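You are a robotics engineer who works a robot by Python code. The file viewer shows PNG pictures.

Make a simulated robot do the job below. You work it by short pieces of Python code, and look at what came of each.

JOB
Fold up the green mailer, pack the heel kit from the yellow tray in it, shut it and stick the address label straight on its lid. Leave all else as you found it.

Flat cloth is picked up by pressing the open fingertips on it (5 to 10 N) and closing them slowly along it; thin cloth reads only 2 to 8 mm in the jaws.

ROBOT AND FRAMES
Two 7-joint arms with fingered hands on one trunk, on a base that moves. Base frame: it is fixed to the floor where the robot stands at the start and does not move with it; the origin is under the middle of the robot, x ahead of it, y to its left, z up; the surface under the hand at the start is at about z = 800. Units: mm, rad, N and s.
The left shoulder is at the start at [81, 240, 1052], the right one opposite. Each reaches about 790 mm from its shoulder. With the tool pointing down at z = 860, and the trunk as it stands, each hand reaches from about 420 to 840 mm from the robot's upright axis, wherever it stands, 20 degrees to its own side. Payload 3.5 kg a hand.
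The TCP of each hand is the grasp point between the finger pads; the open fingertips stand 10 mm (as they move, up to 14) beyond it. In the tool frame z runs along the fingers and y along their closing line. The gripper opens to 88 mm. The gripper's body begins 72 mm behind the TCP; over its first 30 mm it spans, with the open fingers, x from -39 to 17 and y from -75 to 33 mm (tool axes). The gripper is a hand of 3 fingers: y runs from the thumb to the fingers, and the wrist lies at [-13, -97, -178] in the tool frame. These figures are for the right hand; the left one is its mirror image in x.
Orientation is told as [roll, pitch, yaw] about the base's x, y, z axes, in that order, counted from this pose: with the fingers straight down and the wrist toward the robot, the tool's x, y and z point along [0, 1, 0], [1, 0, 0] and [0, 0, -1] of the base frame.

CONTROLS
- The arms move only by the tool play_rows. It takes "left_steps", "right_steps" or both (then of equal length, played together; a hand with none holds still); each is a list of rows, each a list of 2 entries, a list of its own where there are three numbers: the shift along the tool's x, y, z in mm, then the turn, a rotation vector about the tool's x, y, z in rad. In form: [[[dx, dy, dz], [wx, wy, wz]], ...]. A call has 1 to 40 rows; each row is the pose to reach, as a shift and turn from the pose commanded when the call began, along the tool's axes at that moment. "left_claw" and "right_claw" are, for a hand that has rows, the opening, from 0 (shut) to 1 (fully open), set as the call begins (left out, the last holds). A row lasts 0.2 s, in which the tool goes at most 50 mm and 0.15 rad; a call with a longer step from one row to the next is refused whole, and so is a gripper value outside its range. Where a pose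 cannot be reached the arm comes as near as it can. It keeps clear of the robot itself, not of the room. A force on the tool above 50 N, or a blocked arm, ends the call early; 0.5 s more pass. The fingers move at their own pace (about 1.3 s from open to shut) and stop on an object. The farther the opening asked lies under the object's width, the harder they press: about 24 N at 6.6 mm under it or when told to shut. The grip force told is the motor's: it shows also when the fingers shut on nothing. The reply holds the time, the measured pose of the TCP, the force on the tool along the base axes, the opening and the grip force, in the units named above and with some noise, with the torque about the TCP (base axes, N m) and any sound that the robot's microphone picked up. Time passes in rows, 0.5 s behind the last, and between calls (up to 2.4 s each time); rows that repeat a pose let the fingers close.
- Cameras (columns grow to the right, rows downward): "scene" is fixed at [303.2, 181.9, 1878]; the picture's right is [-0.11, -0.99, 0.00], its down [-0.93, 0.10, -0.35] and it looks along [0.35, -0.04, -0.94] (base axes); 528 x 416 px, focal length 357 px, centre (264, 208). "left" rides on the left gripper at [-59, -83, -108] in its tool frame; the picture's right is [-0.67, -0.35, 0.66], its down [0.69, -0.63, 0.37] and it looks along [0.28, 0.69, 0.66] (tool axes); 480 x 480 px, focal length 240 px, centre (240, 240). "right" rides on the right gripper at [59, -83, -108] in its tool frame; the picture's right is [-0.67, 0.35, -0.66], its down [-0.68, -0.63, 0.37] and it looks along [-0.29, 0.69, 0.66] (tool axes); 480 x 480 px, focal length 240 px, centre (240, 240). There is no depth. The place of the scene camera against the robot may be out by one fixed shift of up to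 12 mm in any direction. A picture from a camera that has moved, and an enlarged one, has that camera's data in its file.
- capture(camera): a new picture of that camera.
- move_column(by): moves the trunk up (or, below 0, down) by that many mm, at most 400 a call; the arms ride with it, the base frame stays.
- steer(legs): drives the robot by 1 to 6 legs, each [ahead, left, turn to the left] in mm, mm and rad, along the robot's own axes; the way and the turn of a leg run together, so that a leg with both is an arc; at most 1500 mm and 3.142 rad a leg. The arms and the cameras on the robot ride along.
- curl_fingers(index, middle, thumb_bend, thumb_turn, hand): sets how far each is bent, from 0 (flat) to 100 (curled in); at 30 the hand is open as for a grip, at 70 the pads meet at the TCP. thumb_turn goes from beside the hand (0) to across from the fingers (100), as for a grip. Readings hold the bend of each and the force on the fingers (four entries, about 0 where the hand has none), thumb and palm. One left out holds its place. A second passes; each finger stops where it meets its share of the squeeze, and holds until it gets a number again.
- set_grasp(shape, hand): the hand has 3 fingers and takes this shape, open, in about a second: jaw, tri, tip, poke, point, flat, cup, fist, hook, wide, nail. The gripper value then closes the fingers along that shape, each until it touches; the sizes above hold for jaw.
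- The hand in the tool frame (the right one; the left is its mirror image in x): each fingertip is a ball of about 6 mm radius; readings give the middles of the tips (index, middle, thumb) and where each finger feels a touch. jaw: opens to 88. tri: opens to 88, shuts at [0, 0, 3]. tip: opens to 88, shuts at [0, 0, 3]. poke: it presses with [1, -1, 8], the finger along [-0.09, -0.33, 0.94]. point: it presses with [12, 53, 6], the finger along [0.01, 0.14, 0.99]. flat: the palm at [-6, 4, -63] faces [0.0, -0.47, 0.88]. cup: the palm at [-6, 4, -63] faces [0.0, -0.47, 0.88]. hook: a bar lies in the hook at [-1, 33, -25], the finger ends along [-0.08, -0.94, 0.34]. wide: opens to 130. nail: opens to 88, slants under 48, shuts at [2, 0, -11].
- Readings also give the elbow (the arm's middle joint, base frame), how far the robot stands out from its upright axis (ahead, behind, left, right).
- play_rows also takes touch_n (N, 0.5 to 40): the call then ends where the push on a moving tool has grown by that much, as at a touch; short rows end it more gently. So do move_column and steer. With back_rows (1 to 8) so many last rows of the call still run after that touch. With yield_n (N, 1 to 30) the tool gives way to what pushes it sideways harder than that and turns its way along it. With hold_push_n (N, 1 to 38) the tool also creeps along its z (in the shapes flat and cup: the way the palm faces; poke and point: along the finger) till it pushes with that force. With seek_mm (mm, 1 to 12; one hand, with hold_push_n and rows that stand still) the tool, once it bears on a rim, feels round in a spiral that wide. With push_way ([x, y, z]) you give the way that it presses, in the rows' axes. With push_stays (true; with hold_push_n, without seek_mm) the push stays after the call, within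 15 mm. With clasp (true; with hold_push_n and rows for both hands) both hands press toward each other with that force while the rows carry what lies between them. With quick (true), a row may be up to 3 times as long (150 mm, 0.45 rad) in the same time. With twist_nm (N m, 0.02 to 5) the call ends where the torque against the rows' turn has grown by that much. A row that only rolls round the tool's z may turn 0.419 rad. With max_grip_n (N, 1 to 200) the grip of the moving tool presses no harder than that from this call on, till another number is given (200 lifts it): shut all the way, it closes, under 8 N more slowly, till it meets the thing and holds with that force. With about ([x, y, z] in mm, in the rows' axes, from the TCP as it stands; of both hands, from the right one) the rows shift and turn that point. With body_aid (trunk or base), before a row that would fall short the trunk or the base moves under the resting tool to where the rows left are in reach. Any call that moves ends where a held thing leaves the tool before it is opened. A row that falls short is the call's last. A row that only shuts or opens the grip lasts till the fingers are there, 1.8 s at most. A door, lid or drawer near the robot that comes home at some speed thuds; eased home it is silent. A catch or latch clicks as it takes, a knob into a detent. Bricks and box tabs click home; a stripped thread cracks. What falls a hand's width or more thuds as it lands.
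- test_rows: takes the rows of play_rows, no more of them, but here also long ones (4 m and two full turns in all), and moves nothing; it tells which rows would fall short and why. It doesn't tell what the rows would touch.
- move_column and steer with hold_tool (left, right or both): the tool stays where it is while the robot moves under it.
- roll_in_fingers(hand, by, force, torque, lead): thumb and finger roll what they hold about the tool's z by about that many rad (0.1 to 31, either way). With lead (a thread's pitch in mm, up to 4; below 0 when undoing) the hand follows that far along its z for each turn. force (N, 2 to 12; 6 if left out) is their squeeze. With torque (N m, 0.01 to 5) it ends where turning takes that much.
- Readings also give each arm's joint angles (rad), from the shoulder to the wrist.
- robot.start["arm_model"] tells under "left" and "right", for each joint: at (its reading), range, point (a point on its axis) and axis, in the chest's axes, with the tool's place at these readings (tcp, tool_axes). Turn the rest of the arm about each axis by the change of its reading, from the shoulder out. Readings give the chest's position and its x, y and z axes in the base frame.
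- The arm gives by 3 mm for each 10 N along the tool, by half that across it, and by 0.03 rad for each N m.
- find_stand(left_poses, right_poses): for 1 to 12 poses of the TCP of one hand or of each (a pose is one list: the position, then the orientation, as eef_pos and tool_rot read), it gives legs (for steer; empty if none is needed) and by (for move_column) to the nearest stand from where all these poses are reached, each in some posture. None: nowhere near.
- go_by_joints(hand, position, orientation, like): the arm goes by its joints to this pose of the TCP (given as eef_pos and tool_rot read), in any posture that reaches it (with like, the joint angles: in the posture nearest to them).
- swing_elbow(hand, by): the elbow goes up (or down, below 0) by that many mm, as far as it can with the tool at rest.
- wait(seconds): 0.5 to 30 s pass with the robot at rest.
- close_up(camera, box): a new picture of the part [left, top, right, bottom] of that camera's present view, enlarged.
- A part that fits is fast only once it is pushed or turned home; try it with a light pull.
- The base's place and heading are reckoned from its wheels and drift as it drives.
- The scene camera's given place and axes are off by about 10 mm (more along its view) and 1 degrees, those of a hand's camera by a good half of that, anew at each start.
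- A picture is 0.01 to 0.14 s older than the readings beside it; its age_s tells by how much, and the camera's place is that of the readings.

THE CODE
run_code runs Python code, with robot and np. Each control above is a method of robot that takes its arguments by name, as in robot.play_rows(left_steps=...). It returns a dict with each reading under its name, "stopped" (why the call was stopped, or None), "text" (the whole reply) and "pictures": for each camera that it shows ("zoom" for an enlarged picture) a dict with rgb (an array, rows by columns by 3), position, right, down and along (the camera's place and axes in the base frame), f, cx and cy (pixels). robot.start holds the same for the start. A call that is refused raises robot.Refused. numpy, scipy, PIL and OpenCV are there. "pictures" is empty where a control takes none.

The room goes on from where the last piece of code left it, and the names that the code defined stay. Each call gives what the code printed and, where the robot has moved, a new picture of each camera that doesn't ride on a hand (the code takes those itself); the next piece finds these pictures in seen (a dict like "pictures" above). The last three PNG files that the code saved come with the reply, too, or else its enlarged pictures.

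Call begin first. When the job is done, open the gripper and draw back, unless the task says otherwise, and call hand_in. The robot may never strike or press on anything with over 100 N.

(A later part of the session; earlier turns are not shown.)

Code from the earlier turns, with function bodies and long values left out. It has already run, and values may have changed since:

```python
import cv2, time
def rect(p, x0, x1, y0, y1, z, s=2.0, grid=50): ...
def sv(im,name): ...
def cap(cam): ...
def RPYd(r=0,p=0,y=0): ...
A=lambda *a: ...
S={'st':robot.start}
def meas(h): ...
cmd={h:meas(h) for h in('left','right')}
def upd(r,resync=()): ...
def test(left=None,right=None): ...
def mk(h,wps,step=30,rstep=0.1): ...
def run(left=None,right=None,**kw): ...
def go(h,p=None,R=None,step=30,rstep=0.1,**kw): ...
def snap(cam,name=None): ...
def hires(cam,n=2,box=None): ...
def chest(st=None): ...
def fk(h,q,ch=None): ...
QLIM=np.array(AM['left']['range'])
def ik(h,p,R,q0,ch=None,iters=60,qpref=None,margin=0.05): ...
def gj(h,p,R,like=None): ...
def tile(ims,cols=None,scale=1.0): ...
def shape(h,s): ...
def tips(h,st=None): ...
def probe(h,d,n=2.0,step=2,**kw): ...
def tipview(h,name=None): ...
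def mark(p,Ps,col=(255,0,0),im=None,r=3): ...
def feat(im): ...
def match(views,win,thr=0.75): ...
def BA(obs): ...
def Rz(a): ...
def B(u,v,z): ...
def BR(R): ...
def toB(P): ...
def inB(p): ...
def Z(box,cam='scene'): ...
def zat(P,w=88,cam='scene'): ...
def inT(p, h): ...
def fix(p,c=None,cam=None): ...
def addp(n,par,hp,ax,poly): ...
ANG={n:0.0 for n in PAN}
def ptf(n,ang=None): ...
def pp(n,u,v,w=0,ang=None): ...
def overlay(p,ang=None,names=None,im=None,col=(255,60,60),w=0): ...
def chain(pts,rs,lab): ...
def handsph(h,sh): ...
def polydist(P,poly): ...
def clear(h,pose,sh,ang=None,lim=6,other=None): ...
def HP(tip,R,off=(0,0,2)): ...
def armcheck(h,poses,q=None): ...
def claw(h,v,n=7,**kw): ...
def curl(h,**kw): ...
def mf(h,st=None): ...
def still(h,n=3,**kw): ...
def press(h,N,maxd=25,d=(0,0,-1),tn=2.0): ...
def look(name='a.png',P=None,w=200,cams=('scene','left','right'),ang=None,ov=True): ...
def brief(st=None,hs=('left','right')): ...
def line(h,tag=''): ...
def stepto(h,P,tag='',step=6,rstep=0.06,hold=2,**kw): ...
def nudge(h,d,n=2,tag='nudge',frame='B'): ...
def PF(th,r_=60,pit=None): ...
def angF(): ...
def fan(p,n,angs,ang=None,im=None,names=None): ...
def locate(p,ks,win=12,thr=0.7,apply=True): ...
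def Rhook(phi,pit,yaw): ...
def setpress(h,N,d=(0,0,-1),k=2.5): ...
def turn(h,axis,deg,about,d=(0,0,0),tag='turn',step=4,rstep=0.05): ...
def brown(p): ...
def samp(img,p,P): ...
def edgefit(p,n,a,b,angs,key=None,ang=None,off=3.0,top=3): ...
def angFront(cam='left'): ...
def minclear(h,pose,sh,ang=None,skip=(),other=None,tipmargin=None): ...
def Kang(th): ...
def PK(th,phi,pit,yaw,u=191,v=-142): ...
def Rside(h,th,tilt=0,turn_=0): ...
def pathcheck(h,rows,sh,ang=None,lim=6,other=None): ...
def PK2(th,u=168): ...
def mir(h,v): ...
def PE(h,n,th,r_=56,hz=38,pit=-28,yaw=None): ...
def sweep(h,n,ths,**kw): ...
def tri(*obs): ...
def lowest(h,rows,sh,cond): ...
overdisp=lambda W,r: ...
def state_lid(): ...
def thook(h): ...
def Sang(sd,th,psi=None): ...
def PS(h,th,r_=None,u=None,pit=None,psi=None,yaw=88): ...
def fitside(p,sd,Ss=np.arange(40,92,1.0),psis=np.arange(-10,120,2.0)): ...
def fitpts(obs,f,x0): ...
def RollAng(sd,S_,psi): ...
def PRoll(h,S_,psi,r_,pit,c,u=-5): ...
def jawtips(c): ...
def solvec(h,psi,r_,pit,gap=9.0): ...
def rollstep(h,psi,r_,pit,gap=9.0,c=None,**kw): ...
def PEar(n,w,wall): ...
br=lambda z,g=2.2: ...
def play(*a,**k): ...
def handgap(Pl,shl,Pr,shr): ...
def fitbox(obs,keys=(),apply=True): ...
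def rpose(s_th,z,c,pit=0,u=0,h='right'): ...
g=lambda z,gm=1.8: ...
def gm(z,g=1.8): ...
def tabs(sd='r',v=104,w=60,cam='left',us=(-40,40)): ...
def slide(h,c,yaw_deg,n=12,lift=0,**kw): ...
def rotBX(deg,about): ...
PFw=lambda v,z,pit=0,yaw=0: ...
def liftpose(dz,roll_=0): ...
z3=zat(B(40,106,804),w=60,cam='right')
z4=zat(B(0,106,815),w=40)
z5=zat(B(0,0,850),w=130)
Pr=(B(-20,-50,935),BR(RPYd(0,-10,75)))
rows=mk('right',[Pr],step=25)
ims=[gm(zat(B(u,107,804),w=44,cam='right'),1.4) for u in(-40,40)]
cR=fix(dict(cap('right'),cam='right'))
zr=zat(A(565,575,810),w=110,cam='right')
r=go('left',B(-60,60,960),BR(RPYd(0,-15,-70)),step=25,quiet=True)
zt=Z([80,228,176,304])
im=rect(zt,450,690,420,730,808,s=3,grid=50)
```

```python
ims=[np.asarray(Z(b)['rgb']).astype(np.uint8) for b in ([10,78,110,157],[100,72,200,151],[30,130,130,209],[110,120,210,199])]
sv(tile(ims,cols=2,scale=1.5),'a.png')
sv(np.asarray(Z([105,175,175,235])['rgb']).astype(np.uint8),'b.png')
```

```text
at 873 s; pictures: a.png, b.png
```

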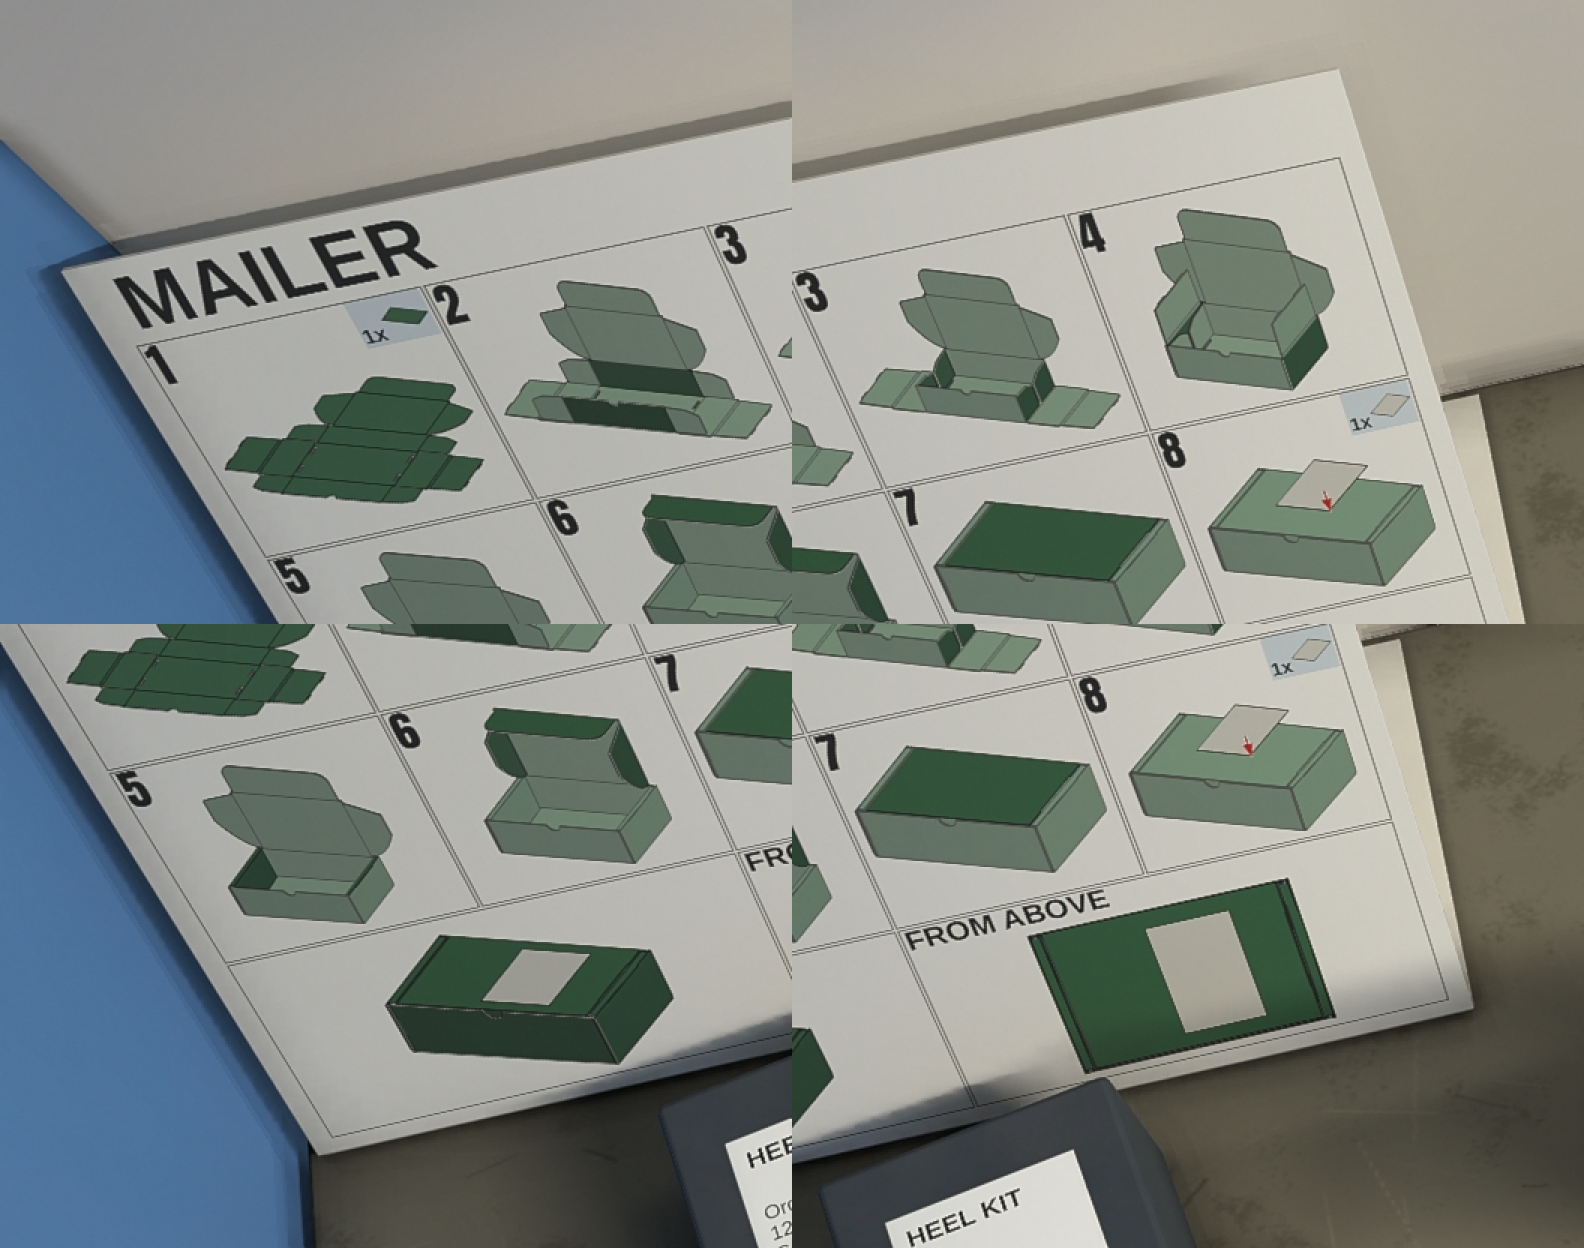

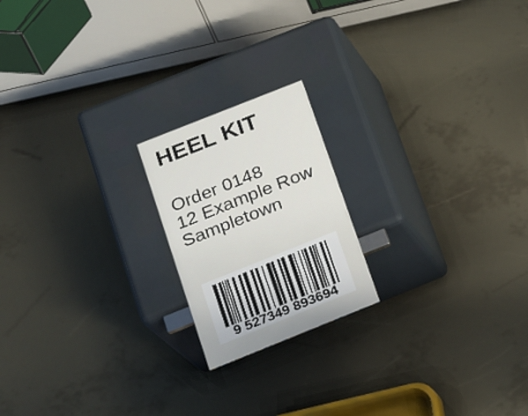

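```python
print(np.round(QLIM,2).tolist(), chest())
def wallgap(P): P=np.atleast_2d(P); return (675+0.14*(P[:,0]-195)-P[:,1])/1.01
def armgap(pts):
    a=np.linspace(pts[3],pts[6],6); return round(float(wallgap(pts[3])[0]),0),round(float(wallgap(pts[6])[0]),0)
q0=np.array(S['st']['left_joint angles']); print(q0)
for p,rpy in [((560,520,930),(0,-10,0)),((545,520,808),(0,0,18)),((620,537,808),(0,0,9)),((537,640,808),(0,0,16)),((537,640,808),(15,0,16)),((603,676,812),(20,0,9))]:
    R=RPYd(*rpy); print(p,rpy,'wrist dir',np.round(R@A(13,-97,-178)))
    for q in (q0,A(1.0,0.6,-0.3,1.5,1.5,-1.5,1.5),A(0.8,1.0,0.3,1.3,1.0,-1.5,1.5)):
        qq,e,er,pts=ik('left',A(*p),R,q,qpref=q); print('    ',np.round(qq,2),'e %.1f %.2f'%(e,er),'el',np.round(pts[3]),'wr',np.round(pts[6]),armgap(pts))
```

```text
[[-1.15, 2.97], [-0.4, 2.57], [-2.57, 2.57], [0.03, 2.51], [-2.86, 2.86], [-2.86, 2.86], [-3.0, 3.0]] (array([ 159. ,   50.9, 1170.4]), array([[ 0.99,  0.  ,  0.12],
       [-0.  ,  1.  , -0.  ],
       [-0.12,  0.  ,  0.99]]))
[ 0.71  0.92 -0.59  2.19  1.6  -1.16  0.19]
(560, 520, 930) (0, -10, 0) wrist dir [-126.   13.  158.]
     [-0.16  0.92  0.46  2.07  1.34 -1.33  0.49] e 0.0 0.00 el [161. 539. 997.] wr [ 474.  533. 1051.] (130.0, 180.0)
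     [-0.06  0.75  0.54  2.07  1.35 -1.55  0.44] e 0.1 0.00 el [181. 507. 955.] wr [ 474.  533. 1051.] (165.0, 180.0)
     [-0.11  0.84  0.49  2.07  1.35 -1.43  0.47] e 0.1 0.00 el [169. 525. 977.] wr [ 474.  533. 1051.] (145.0, 180.0)
(545, 520, 808) (0, 0, 18) wrist dir [-96. -18. 178.]
     [-0.14  0.84  0.17  1.95  0.94 -1.31  0.87] e 0.0 0.00 el [163. 519. 970.] wr [480. 512. 942.] (150.0, 201.0)
     [-0.16  0.94  0.1   1.95  0.93 -1.24  0.94] e 0.1 0.00 el [164. 536. 992.] wr [481. 512. 942.] (134.0, 201.0)
     [-0.16  0.97  0.08  1.95  0.93 -1.22  0.97] e 0.0 0.00 el [165. 541. 999.] wr [481. 512. 942.] (129.0, 201.0)
(620, 537, 808) (0, 0, 9) wrist dir [-98.  -2. 178.]
     [ 0.13  1.1  -0.15  1.64  1.11 -1.01  0.7 ] e 0.0 0.00 el [ 239.  556. 1027.] wr [555. 540. 942.] (123.0, 184.0)
     [ 0.12  1.06 -0.11  1.64  1.11 -1.05  0.67] e 0.0 0.00 el [ 237.  551. 1017.] wr [555. 539. 942.] (128.0, 184.0)
     [ 0.12  0.94  0.02  1.64  1.09 -1.16  0.6 ] e 0.0 0.00 el [235. 534. 990.] wr [555. 539. 942.] (146.0, 184.0)
(537, 640, 808) (0, 0, 16) wrist dir [-97. -14. 178.]
     [-0.19  1.08  0.2   1.58  1.25 -0.96  0.44] e 0.0 0.00 el [ 164.  560. 1031.] wr [472. 635. 942.] (110.0, 78.0)
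     [-0.14  0.92  0.34  1.58  1.22 -1.13  0.36] e 0.1 0.00 el [167. 536. 992.] wr [472. 635. 942.] (133.0, 78.0)
     [-0.12  0.86  0.39  1.58  1.21 -1.18  0.34] e 0.0 0.00 el [170. 528. 980.] wr [472. 635. 942.] (142.0, 78.0)
(537, 640, 808) (15, 0, 16) wrist dir [-84. -59. 175.]
     [-0.15  1.    0.18  1.7   0.9  -1.14  0.62] e 0.0 0.00 el [ 169.  548. 1009.] wr [482. 601. 941.] (122.0, 113.0)
     [-0.17  1.13  0.07  1.7   0.9  -1.05  0.73] e 0.1 0.00 el [ 172.  565. 1041.] wr [482. 601. 941.] (106.0, 113.0)
     [-0.17  1.09  0.1   1.7   0.9  -1.08  0.7 ] e 0.0 0.00 el [ 171.  560. 1032.] wr [482. 601. 941.] (110.0, 113.0)
(603, 676, 812) (20, 0, 9) wrist dir [-88. -63. 172.]
     [ 0.14  1.24 -0.23  1.4   0.97 -0.87  0.5 ] e 0.0 0.00 el [ 242.  572. 1062.] wr [545. 633. 942.] (109.0, 91.0)
     [ 0.18  1.31 -0.35  1.4   0.98 -0.8   0.57] e 0.1 0.00 el [ 247.  577. 1081.] wr [545. 632. 942.] (104.0, 91.0)
     [ 0.12  1.12 -0.06  1.4   0.95 -0.97  0.39] e 0.0 0.00 el [ 237.  559. 1032.] wr [545. 632. 942.] (120.0, 91.0)
at 873 s; pictures: none, as the robot has not moved
```

```python
rows=mk('left',[(A(540,330,960),RPYd(0,-10,-30)),(A(500,440,930),RPYd(0,0,10))],step=30)
print(test(left=rows)['text'][:100])
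r=run(left=rows+[rows[-1]],quiet=True); line('left'); print(r['left_elbow'],r['left_joint angles'])
V1=hires('left',2); 
zt=Z([80,228,176,304]); S['zt2']=zt
print(type(V1),V1.keys(),np.asarray(V1['rgb']).shape)
sv(gm(V1,1.3),'a.png'); sv(np.asarray(zt['rgb']).astype(np.uint8),'b.png')
```

```text
every row is in reach
left fingertips at the last pose, as now bent (base frame): [[522.0, 439.0, 92
 F [-0.5  0.6 -0.3] ff [0.0, 0.1, 0.1, 0.0, 0.1, 0.0] tips [[-101.6, 372.6, 926.8], [-102.9, 385.9, 927.5], [-148.2, 368.3, 927.7]] | other F [-0.5 -0.9  0.7] 
[154.6, 587.3, 1121.5] [-0.403, 1.377, 0.319, 2.419, 1.206, -1.337, 1.328]
<class 'dict'> dict_keys(['position', 'right', 'down', 'along', 'f', 'cx', 'cy', 'age_s', 'rgb', 'cam', 'pose']) (960, 960, 3)
at 878 s; pictures: scene, a.png, b.png
```

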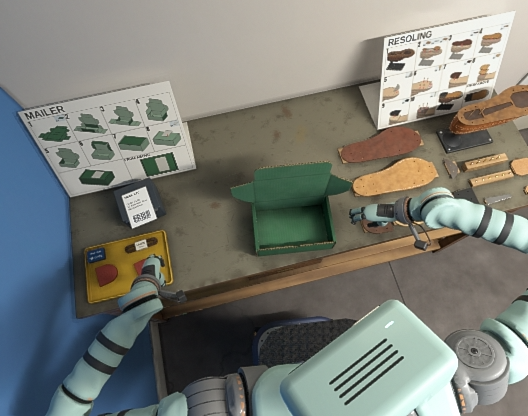

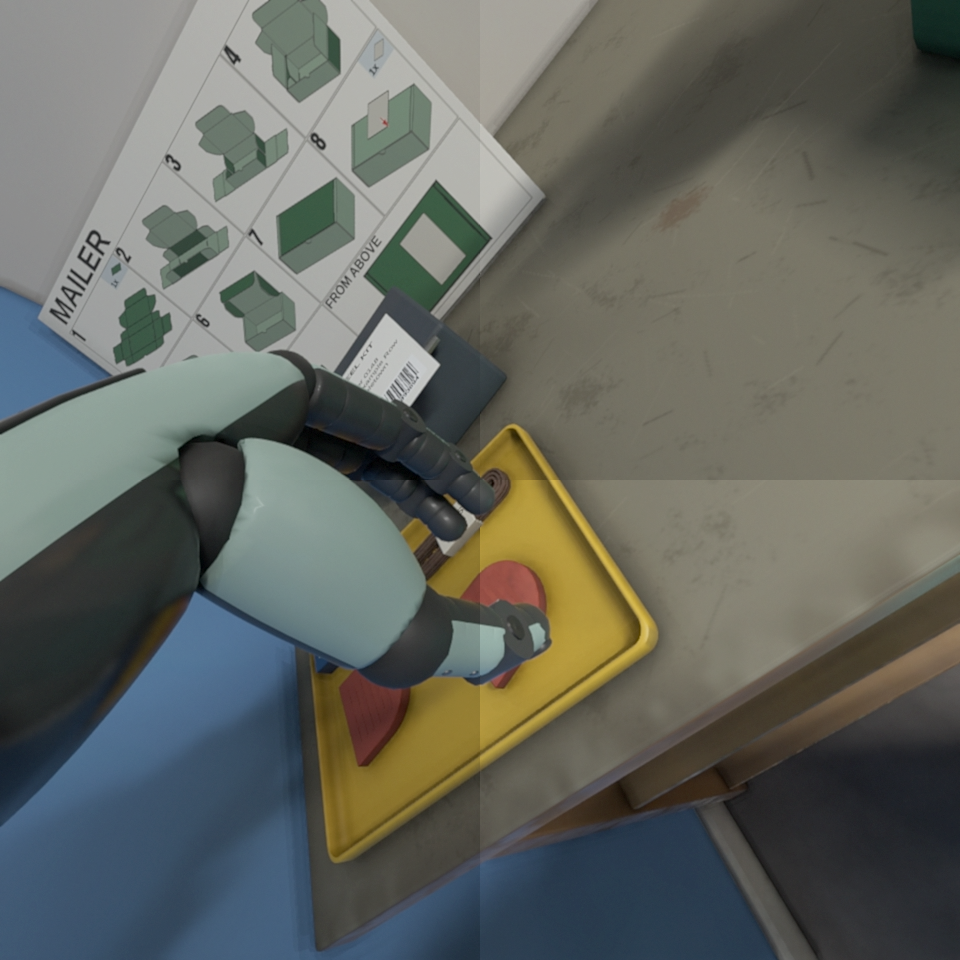

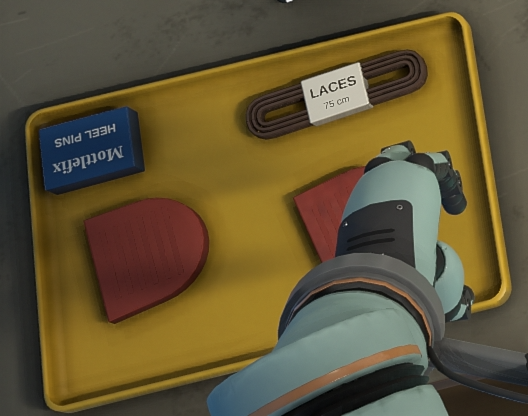

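```python
r=go('left',A(500,330,960),RPYd(0,0,25),step=30,quiet=True); line('left'); print(r['left_elbow'])
zt=Z([80,228,176,304]); S['zt']=zt
zl=zat(A(570,590,810),w=150,cam='left')
up=lambda z,k=2:cv2.resize(gm(z,1.3),None,fx=k,fy=k,interpolation=cv2.INTER_CUBIC)
sv(up(zt),'a.png'); sv(tile([up(zr),up(zl)]),'b.png')
```

```text
   ! left off by [ 0.8 26.5 -9.3] 0.067
   ** new: {'left hand out of reach, approached as far as the arm can': 'row 4 (row 4: joint 1, 4 at its end (1 is at the shoulder); short by 30.0 mm and 0.07 rad)'}
 F [-0.5  0.3  0.2] ff [0.0, 0.1, 0.1, 0.0, 0.0, 0.0] tips [[-99.4, 293.2, 946.8], [-103.2, 306.0, 947.5], [-144.2, 279.9, 948.1]] | other F [-0.3 -0.5  0. ] ['left hand out of reach, approached as far as the arm can: row 4 (row 4: joint 1, 4 at its end (1 is at the shoulder); short by 30.0 mm and 0.07 rad)']
[289.1, 553.2, 1276.0]
at 880 s; pictures: scene, a.png, b.png
```

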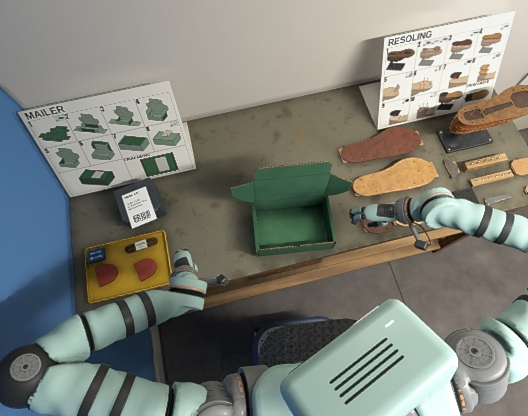

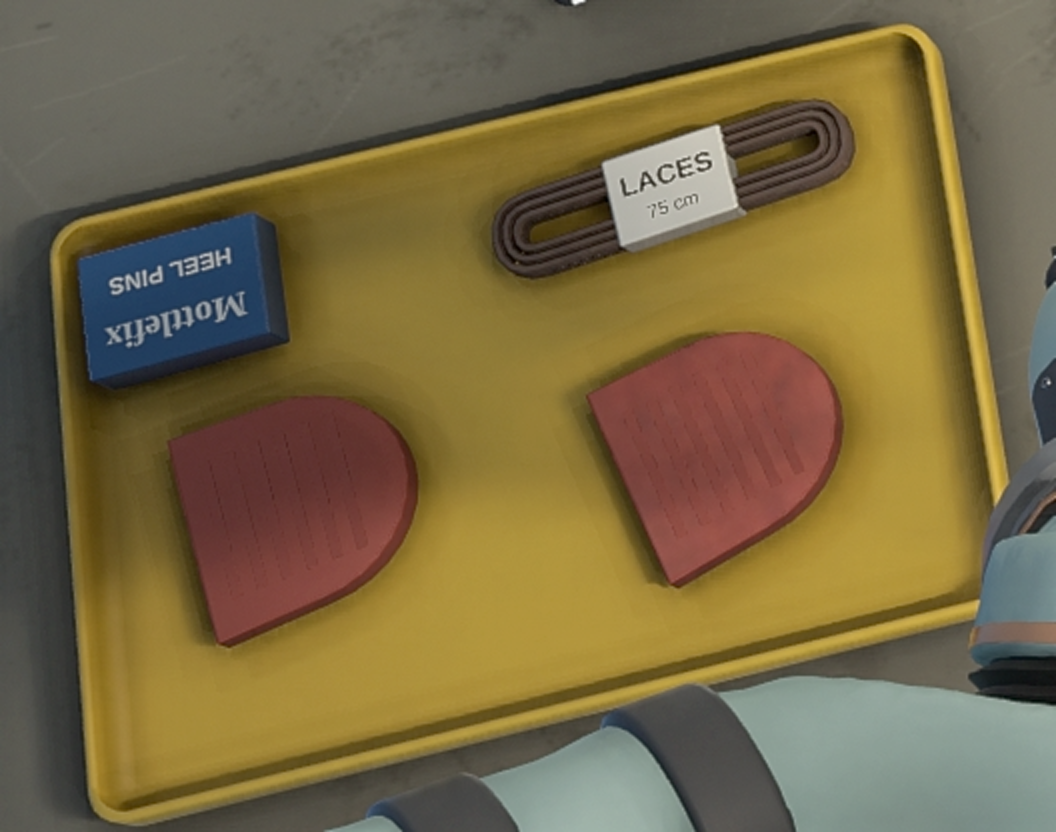

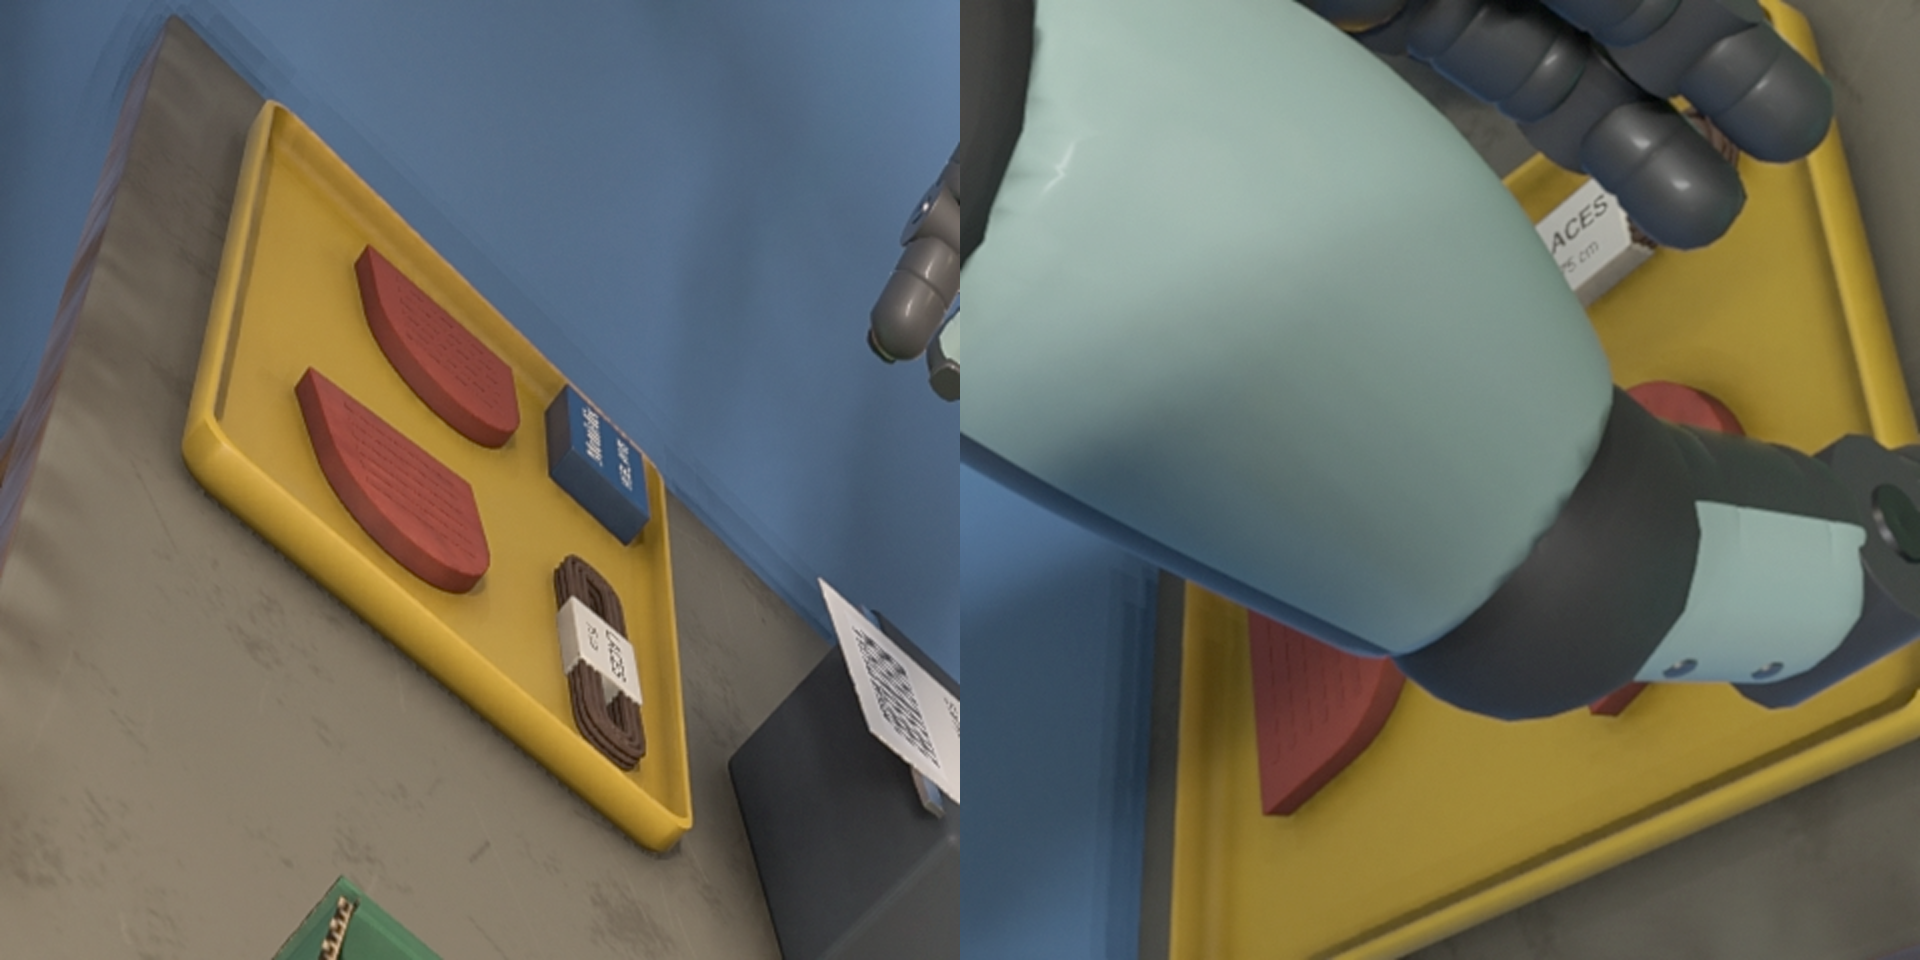

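```python
h2=lambda *a:(a[0]/2,a[1]/2)
prs={'h1A':((587,396),(472,485)),'h1B':((672,582),(310,368)),'h2A':((168,441),(513,368)),'h2B':((220,642),(368,245)),
'pFR':((266,330),(572,452)),'pBR':((254,213),(648,515)),'pFL':((90,378),(567,385)),'pBL':((78,258),(647,457)),'pFRb':((289,342),(550,475)),
'lBL':((602,161),(627,638)),'lBR':((719,124),(642,705)),'lFR':((739,208),(580,657)),'lFL':((620,248),(572,597)),'trayBR':((928,35),(688,825)),'trayBL':((62,226),(662,472))}
TP={}
for k,(a,b) in prs.items():
    X,e=tri((zt,h2(*a)),(zr,h2(*b))); TP[k]=X; print(k,np.round(X,1),e)
print(tri((zt,h2(220,642)),(zl,h2(1265-960,812))),tri((zt,h2(220,642)),(V1,(361,765))))
```

```text
h1A [559.8 558.5 811.8] [0.0, 0.0]
h1B [505.4 534.4 811.3] [0.3, 0.3]
h2A [559.6 673.9 812.1] [0.3, 0.3]
h2B [502.6 657.  811.1] [0.4, 0.4]
pFR [587.4 647.2 814.4] [0.3, 0.3]
pBR [620.3 651.1 817. ] [0.8, 0.8]
pFL [578.7 694.9 815.5] [0.5, 0.5]
pBL [614.1 699.9 816.7] [0.3, 0.3]
pFRb [586.2 645.3 803.8] [0.2, 0.2]
lBL [624.8 555.1 813.1] [1.7, 1.7]
lBR [633.9 522.6 811.7] [0.3, 0.3]
lFR [609.1 517.  811. ] [0.0, 0.0]
lFL [601.3 550.2 811.3] [0.2, 0.2]
trayBR [653.2 461.7 816.4] [0.7, 0.7]
trayBL [623.2 705.6 815.5] [0.7, 0.7]
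(array([503.39, 656.61, 812.07]), [0.5, 0.5]) (array([504.19, 655.93, 813.06]), [1.6, 1.6])
at 880 s; pictures: none, as the robot has not moved
```

```python
Ys=lambda a,b:np.degrees(np.arctan2(*(TP[a]-TP[b])[[1,0]]))
def heelgrip(a,b,d=24):
    y=Ys(a,b); m=(TP[a]+TP[b])/2; return A(m[0]+d*np.sin(np.radians(y)),m[1]-d*np.cos(np.radians(y)),0),y
G1=heelgrip('h1A','h1B'); G2=heelgrip('h2A','h2B'); print(G1,G2)
R1=RPYd(0,0,G1[1]); 
rows=mk('left',[(G1[0]+A(0,0,900),R1)],step=25); print(test(left=rows)['text'][:200])
r=run(left=rows,left_claw=0.88,max_grip_n=10,quiet=True); line('left'); print(r['left_elbow'],r['left_joint angles'])
if r['left_elbow'][2]>1060:
    r=upd(robot.swing_elbow(hand='left',by=float(1020-r['left_elbow'][2]))); print(r['left_elbow'],r['left_joint angles'])
r=go('left',G1[0]+A(0,0,835),R1,step=15,quiet=True); still('left'); print(np.round(tips('left'),1),S['st']['left_opening'],S['st']['left_elbow'])
p=fix(dict(cap('left'),cam='left'))
z=zat(G1[0]+A(0,0,815),w=200,cam='left')
im=mark(z,[TP['h1A'],TP['h1B'],G1[0]+A(0,0,811.7)]+[A(t[0],t[1],811.7) for t in tips('left')])
sv(tile([im,gm(Z([80,228,176,304]),1.2)]),'a.png')
```

```text
(array([542.27, 524.51,   0.  ]), np.float64(23.844537306326657)) (array([537.88, 642.4 ,   0.  ]), np.float64(16.503421455585283))
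every row is in reach
left fingertips at the last pose, as now bent (base frame): [[580.0, 553.0, 889.0], [576.0, 566.0, 889.0], [534.0, 541.0, 889.0]]
   ! left off by [11.7 24.6 -7.5] 0.066
 F [-0.1  0.5 -1.2] ff [0.1, 0.0, 0.0, 0.1, 0.0, 0.1] tips [[-24.9, 492.7, 887.9], [-31.2, 505.1, 888.3], [-111.5, 466.9, 889.6]] | other F [-0.7 -0.7  0.1] 
[255.9, 570.4, 1269.7] [-0.986, 2.023, 0.429, 1.929, 0.873, -0.539, 1.663]
[247.6, 574.4, 1265.2] [-1.016, 2.005, 0.478, 1.929, 0.899, -0.555, 1.63]
[[588.5 538.9 830. ]
 [581.5 550.8 830.4]
 [503.7 507.7 832.1]] 77.6 [326.6, 537.6, 1272.1]
at 885 s; pictures: scene, a.png
```

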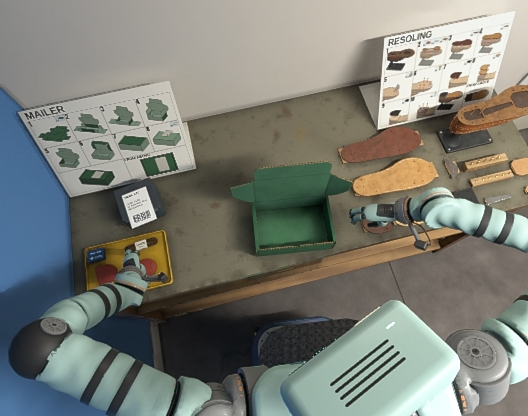

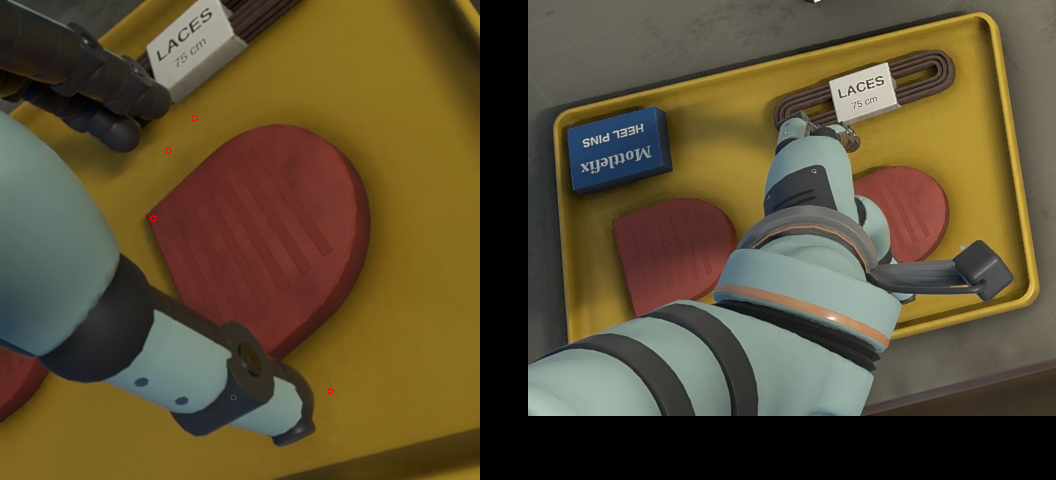

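```python
r=go('left',G1[0]+A(0,0,930),R1,step=25,quiet=True); still('left'); st=S['st']; print(st['left_elbow'],st['left_joint angles'],chest()[0])
qL=A(-0.06,0.8,0.45,2.0,1.2,-1.45,0.7)
q1,e,er,pts=ik('left',G1[0]+A(0,0,930),R1,qL,qpref=qL); print(q1,e,pts[3])
qa=np.array(st['left_joint angles'])
for t in np.linspace(0,1,7):
    P,RR,pts,_=fk('left',qa+(q1-qa)*t); print(np.round(P),np.round(pts[3]),armgap(pts))
```

```text
[289.6, 514.0, 1350.1] [-0.403, 2.372, -0.255, 2.133, 0.588, -0.463, 2.269] [ 158.1   51.9 1170.9]
[-0.06  0.94  0.38  2.14  1.27 -1.8   1.17] 0.03185898500048796 [187.16 542.06 997.15]
[539. 525. 931.] [ 289.  513. 1349.] (174.0, 202.0)
[564. 523. 939.] [ 257.  553. 1306.] (130.0, 210.0)
[578. 526. 948.] [ 229.  580. 1251.] (99.0, 215.0)
[581. 530. 954.] [ 207.  593. 1189.] (83.0, 215.0)
[574. 533. 953.] [ 193.  591. 1124.] (83.0, 212.0)
[561. 532. 945.] [ 186.  574. 1058.] (99.0, 207.0)
[542. 525. 930.] [187. 542. 997.] (131.0, 202.0)
at 887 s; pictures: scene
```

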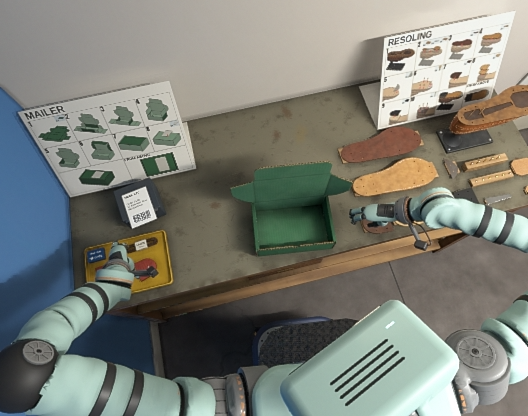

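```python
r=gj('left',G1[0]+A(0,0,930),R1,like=q1); print(r['left_elbow'],r['left_joint angles'])
r=claw('left',0.82,n=3)
r=go('left',G1[0]+A(0,0,826),R1,step=20,quiet=True); still('left'); st=S['st']; print(np.round(tips('left'),1),st['left_opening'],st['left_elbow'],st['left_joint angles'])
t=tips('left'); print('mid',np.round(((t[0]+t[1])/2+t[2])/2,1))
z=zat(G1[0]+A(0,0,815),w=200,cam='left')
im=mark(z,[TP['h1A'],TP['h1B'],G1[0]+A(0,0,811.7)]+[A(t[0],t[1],811.7) for t in tips('left')])
sv(tile([im,gm(Z([80,228,176,304]),1.2)]),'a.png')
```

```text
l p [542.4 525.3 929.9] rpy [-0.2  0.2 23.8] F [-0.1  0.7 -0.4] op 77.6 g 0.0 ff [0.0, 0.0, 0.1, 0.0, 0.1, 0.0] el [189. 538. 994.] 
[188.7, 537.6, 993.7] [-0.061, 0.922, 0.4, 2.149, 1.276, -1.822, 1.164]
left claw 0.82 [[-5.0, 42.2, 4.1], [8.2, 42.5, 3.6], [-0.1, -42.8, 2.8]] [37.0, 37.0, 36.0, 98.0] 75.4 0.1
[[582.1 536.7 821.6]
 [577.  548.8 822.1]
 [502.4 506.6 823.1]] 75.1 [164.2, 497.5, 949.8] [-0.115, 0.726, 0.265, 2.005, 0.93, -1.506, 0.937]
mid [541.  524.7 822.5]
at 893 s; pictures: scene, a.png
```

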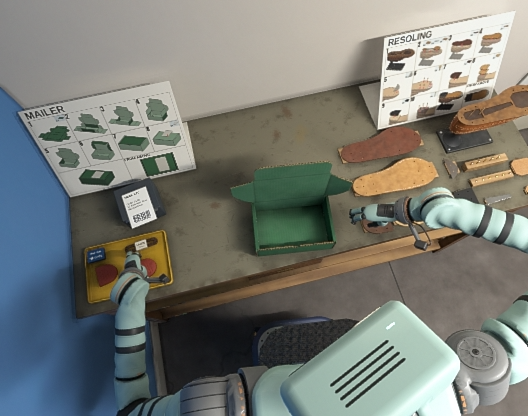

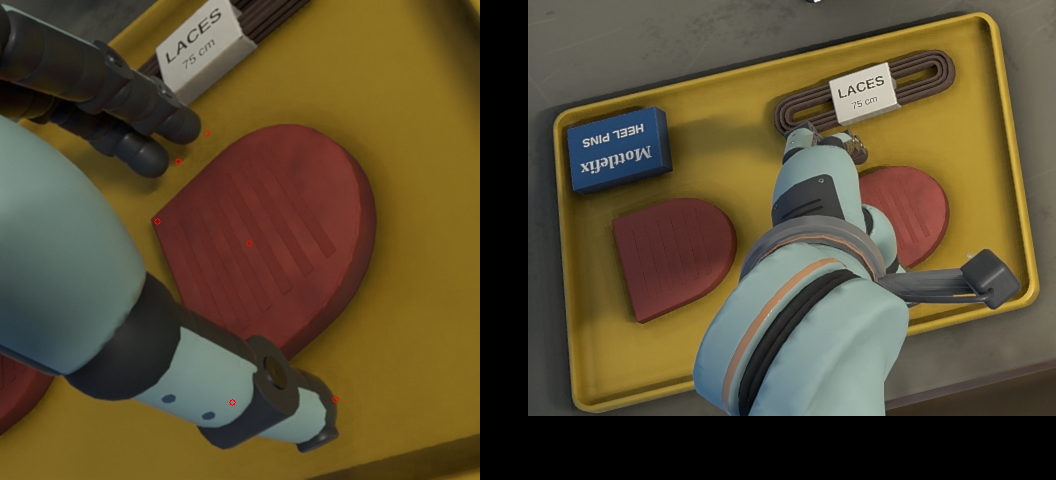

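```python
def pick(h,maxd=20,grip=10,up=0.7,lift=25):
    r=probe(h,(0,0,-maxd),n=1.5,step=1.5,quiet=True); print('touch',r['stopped'] is not None,np.round(tips(h),1).tolist(),r[h+'_finger forces'])
    m=meas(h); P=(m[0]+A(0,0,up),cmd[h][1]); cmd[h]=P
    r=play(**{h:[P]*9,h+'_claw':0.0},max_grip_n=grip,quiet=True); print('shut',r[h+'_opening'],r[h+'_grip_force'],r[h+'_finger forces'],mf(h),np.round(tips(h),1).tolist(),r.get(h+'_touch'))
    rows=mk(h,[(cmd[h][0]+A(0,0,lift),None)],step=5); r=run(**{h:rows+[rows[-1]]*3},quiet=True); print('lift',r['stopped'],r[h+'_opening'],r[h+'_finger forces'],mf(h))
    return r
G1=heelgrip('h1A','h1B',26)
go('left',G1[0]+A(0.8,0,820),R1,step=5,quiet=True)
r=pick('left')
z=zat(cmd['left'][0],w=240,cam='left')
sv(tile([gm(z,1.2),gm(zat(cmd['left'][0],w=70,cam='right'),1.2)]),'a.png')
```

```text
** new: {'stopped in row 6 (left hand)': "the force on the tool changed by as much as was asked; the commanded pose now lies on the row's line, as far along as the tool got"}
touch True [[582.6, 535.7, 809.7], [577.1, 548.7, 811.1], [502.9, 505.8, 811.2]] [0.0, 1.1, 0.0, 0.0, 0.0, 0.0]
shut 52.5 10.1 [6.7, 4.1, 0.1, 0.0, 9.9, 0.0] [0.28 0.07 0.97] [[572.2, 531.2, 811.2], [567.9, 544.7, 810.4], [511.2, 509.5, 810.8]] [[-4.4, 27.7, 2.6], [9.0, 29.6, 4.0], [0.3, -30.3, 2.6]]
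lift None 53.2 [6.4, 3.7, 0.0, 0.0, 10.1, 0.1] [-0.12  0.16  0.  ]
at 900 s; pictures: scene, a.png
```

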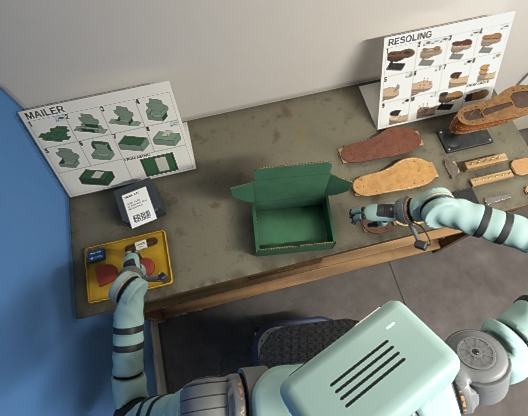

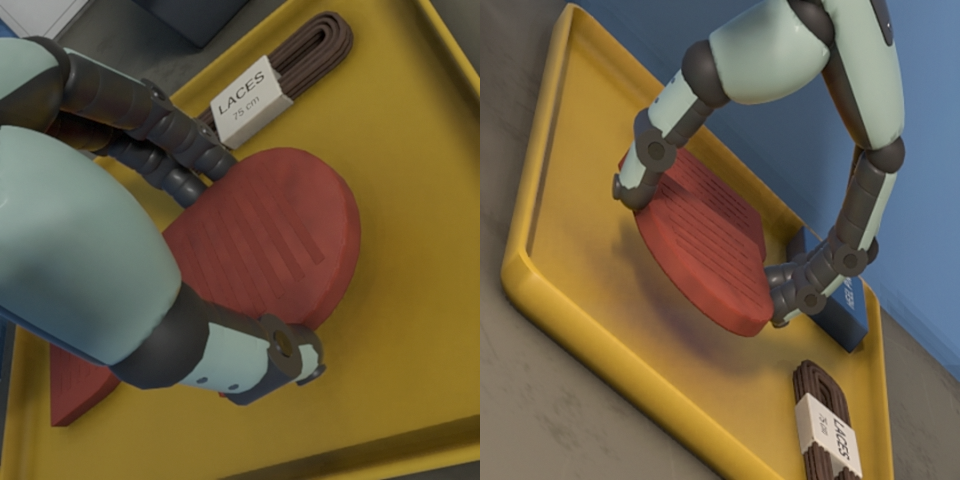

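```python
zz=Z([170,140,390,300]); 
def carry(u,v,zend,sh,yaw=-88,zc=925):
    p,R=cmd['left']
    wps=[(A(p[0],p[1],zc),None),(A(590,380,zc),RPYd(0,0,-25)),(B(u-10,160,zc),BR(RPYd(0,0,-70))),(B(u,v,zc),BR(RPYd(0,0,yaw))),(B(u,v,zend),None)]
    cur=cmd['left']; W=[]
    for a,b in wps: cur=(a,cur[1] if b is None else b); W.append(cur)
    rows=mk('left',W,step=22,rstep=0.08)
    t=test(left=rows[:40])['text'][:60]; print(len(rows),t); pathcheck('left',rows,sh,lim=6,other=(cmd['right'],0.35))
    return rows
rows=carry(20,-42,835,0.62)
armcheck('left',rows[::8]+[rows[-1]])
sv(overlay(zz),'a.png')
```

```text
40 every row is in reach
left fingertips at the last pose, as n
 path left 40 rows; close: [(35, ['T:wrist 5.5']), (36, ['T:wrist 5.0']), (37, ['T:wrist 4.5'])] ... [(38, ['lid:wrist 5.0', 'T:wrist 4.1']), (39, ['lid:wrist 3.6', 'T:wrist 4.2'])]
  q [-0.09  0.78  0.3   2.06  1.03 -1.62  1.01] e 0.0 0.00 el [173. 509. 960.] wr [479. 509. 995.]
  q [ 0.03  0.93  0.26  2.15  1.36 -1.7   0.87] e 0.0 0.00 el [211. 537. 991.] wr [ 500.  469. 1059.]
  q [ 0.3   0.91 -0.01  2.06  1.59 -1.64  0.42] e 0.0 0.00 el [284. 523. 992.] wr [ 553.  396. 1059.]
  q [ 0.68  0.75 -0.32  1.8   1.83 -1.74  0.01] e 0.0 0.00 el [385. 465. 998.] wr [ 623.  291. 1059.]
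  q [ 0.95  0.42 -0.56  1.58  1.74 -1.73 -0.02] e 0.0 0.00 el [ 453.  355. 1004.] wr [ 647.  130. 1059.]
  q [ 0.87  0.23 -0.59  1.33  1.54 -1.59 -0.31] e 0.0 0.00 el [435. 306. 971.] wr [653.  89. 969.]
at 900 s; pictures: scene, a.png
```

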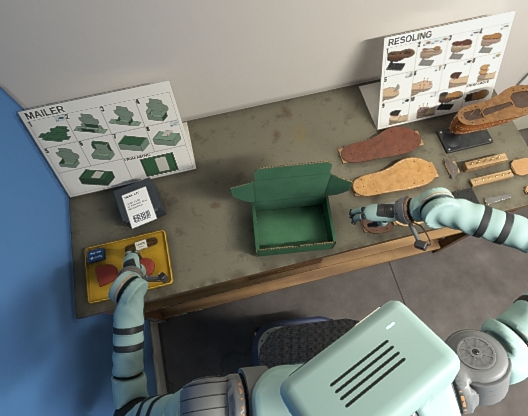

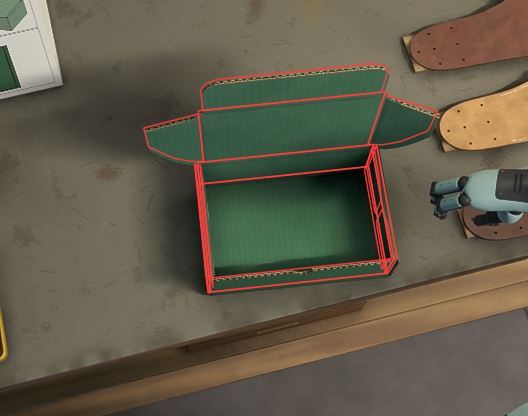

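```python
rows=carry(8,-42,830,0.62,yaw=-80)
r=run(left=rows+[rows[-1]],quiet=True); line('left'); print(r['left_opening'],r['left_elbow'])
def place(h,maxd=30,opn=0.75,n=1.2):
    r=probe(h,(0,0,-maxd),n=n,step=1.5,quiet=True); print('touch',r['stopped'],np.round(toB(tips(h)),1).tolist(),mf(h))
    m=meas(h); P=(m[0]+A(0,0,0.4),cmd[h][1]); cmd[h]=P
    r=play(**{h:[P]*6,h+'_claw':opn},quiet=True); print('open',r[h+'_opening'],r[h+'_finger forces'],r.get('heard'))
    return r
if not r['stopped'] and r['left_opening']>45:
    place('left',opn=0.76)
    r=go('left',cmd['left'][0]+A(0,0,115),step=15,quiet=True); line('left')
sv(tile([gm(cap('left'),1.4),gm(zat(B(0,0,830),w=100),1.4)]),'a.png')
```

```text
40 every row is in reach
left fingertips at the last pose, as n
 path left 40 rows; close: [] ... 
 F [-0.1  0.2 -0.6] ff [6.6, 3.1, 0.1, 0.1, 9.8, 0.0] tips [[10.6, -74.6, 824.5], [25.0, -73.0, 825.0], [4.1, -10.2, 826.6]] | other F [-0.6 -0.3 -0.2] 
52.6 [417.3, 310.5, 953.6]
   ** new: {'stopped in row 13 (left hand)': "the force on the tool changed by as much as was asked; the commanded pose now lies on the row's line, as far along as the tool got"}
touch stopped in row 13 (left hand): the force on the tool changed by as much as was asked; the commanded pose now lies on the row's line, as far along as the tool got [[11.1, -72.6, 810.0], [25.5, -71.0, 810.5], [4.6, -8.2, 812.1]] [ 0.4 -0.3  0.2]
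open 67.6 [0.0, 0.1, 0.0, 0.0, 0.0, 0.1] None
 F [ 0.  -0.1  0. ] ff [0.0, 0.1, 0.0, 0.1, 0.0, 0.1] tips [[10.8, -82.3, 923.9], [25.9, -79.5, 924.0], [2.2, -2.2, 926.0]] | other F [-0.2 -0.5  0.4]
at 917 s; pictures: scene, a.png
```

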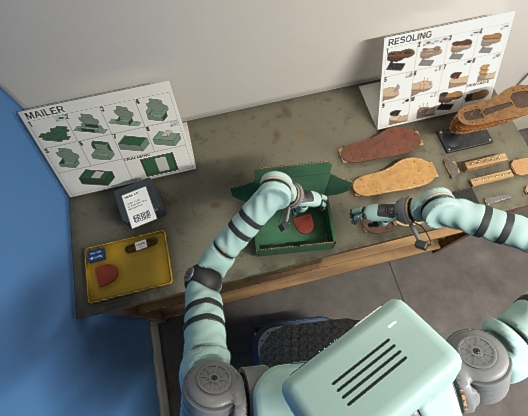

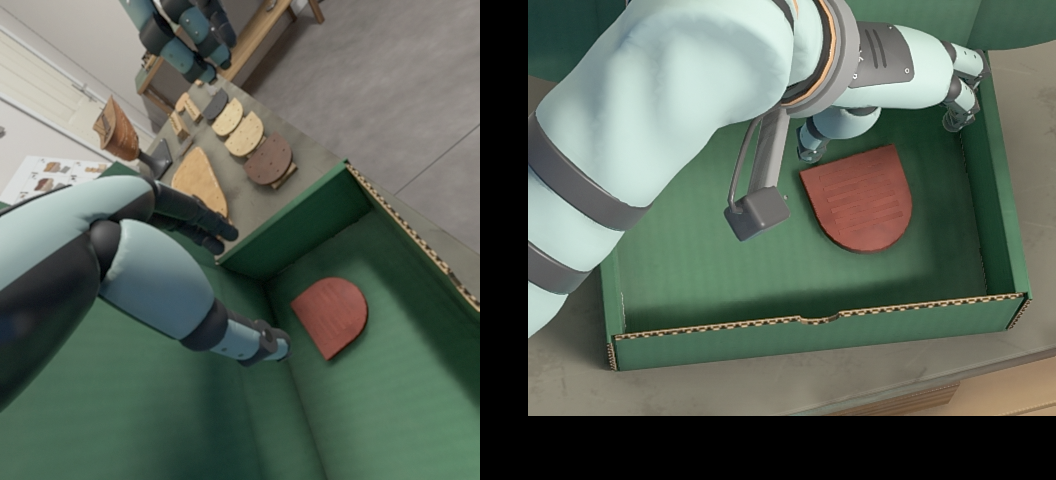

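```python
z6=Z([80,240,130,280])
a=rect(z6,490,650,595,725,811.7,s=6,grid=10); b=rect(z6,490,650,595,725,816.3,s=6,grid=10)
f=lambda im:(255*(im/255.)**(1/1.4)).astype(np.uint8)
sv(tile([f(a),f(b)]),'a.png')
```

```text
at 917 s; pictures: a.png
```

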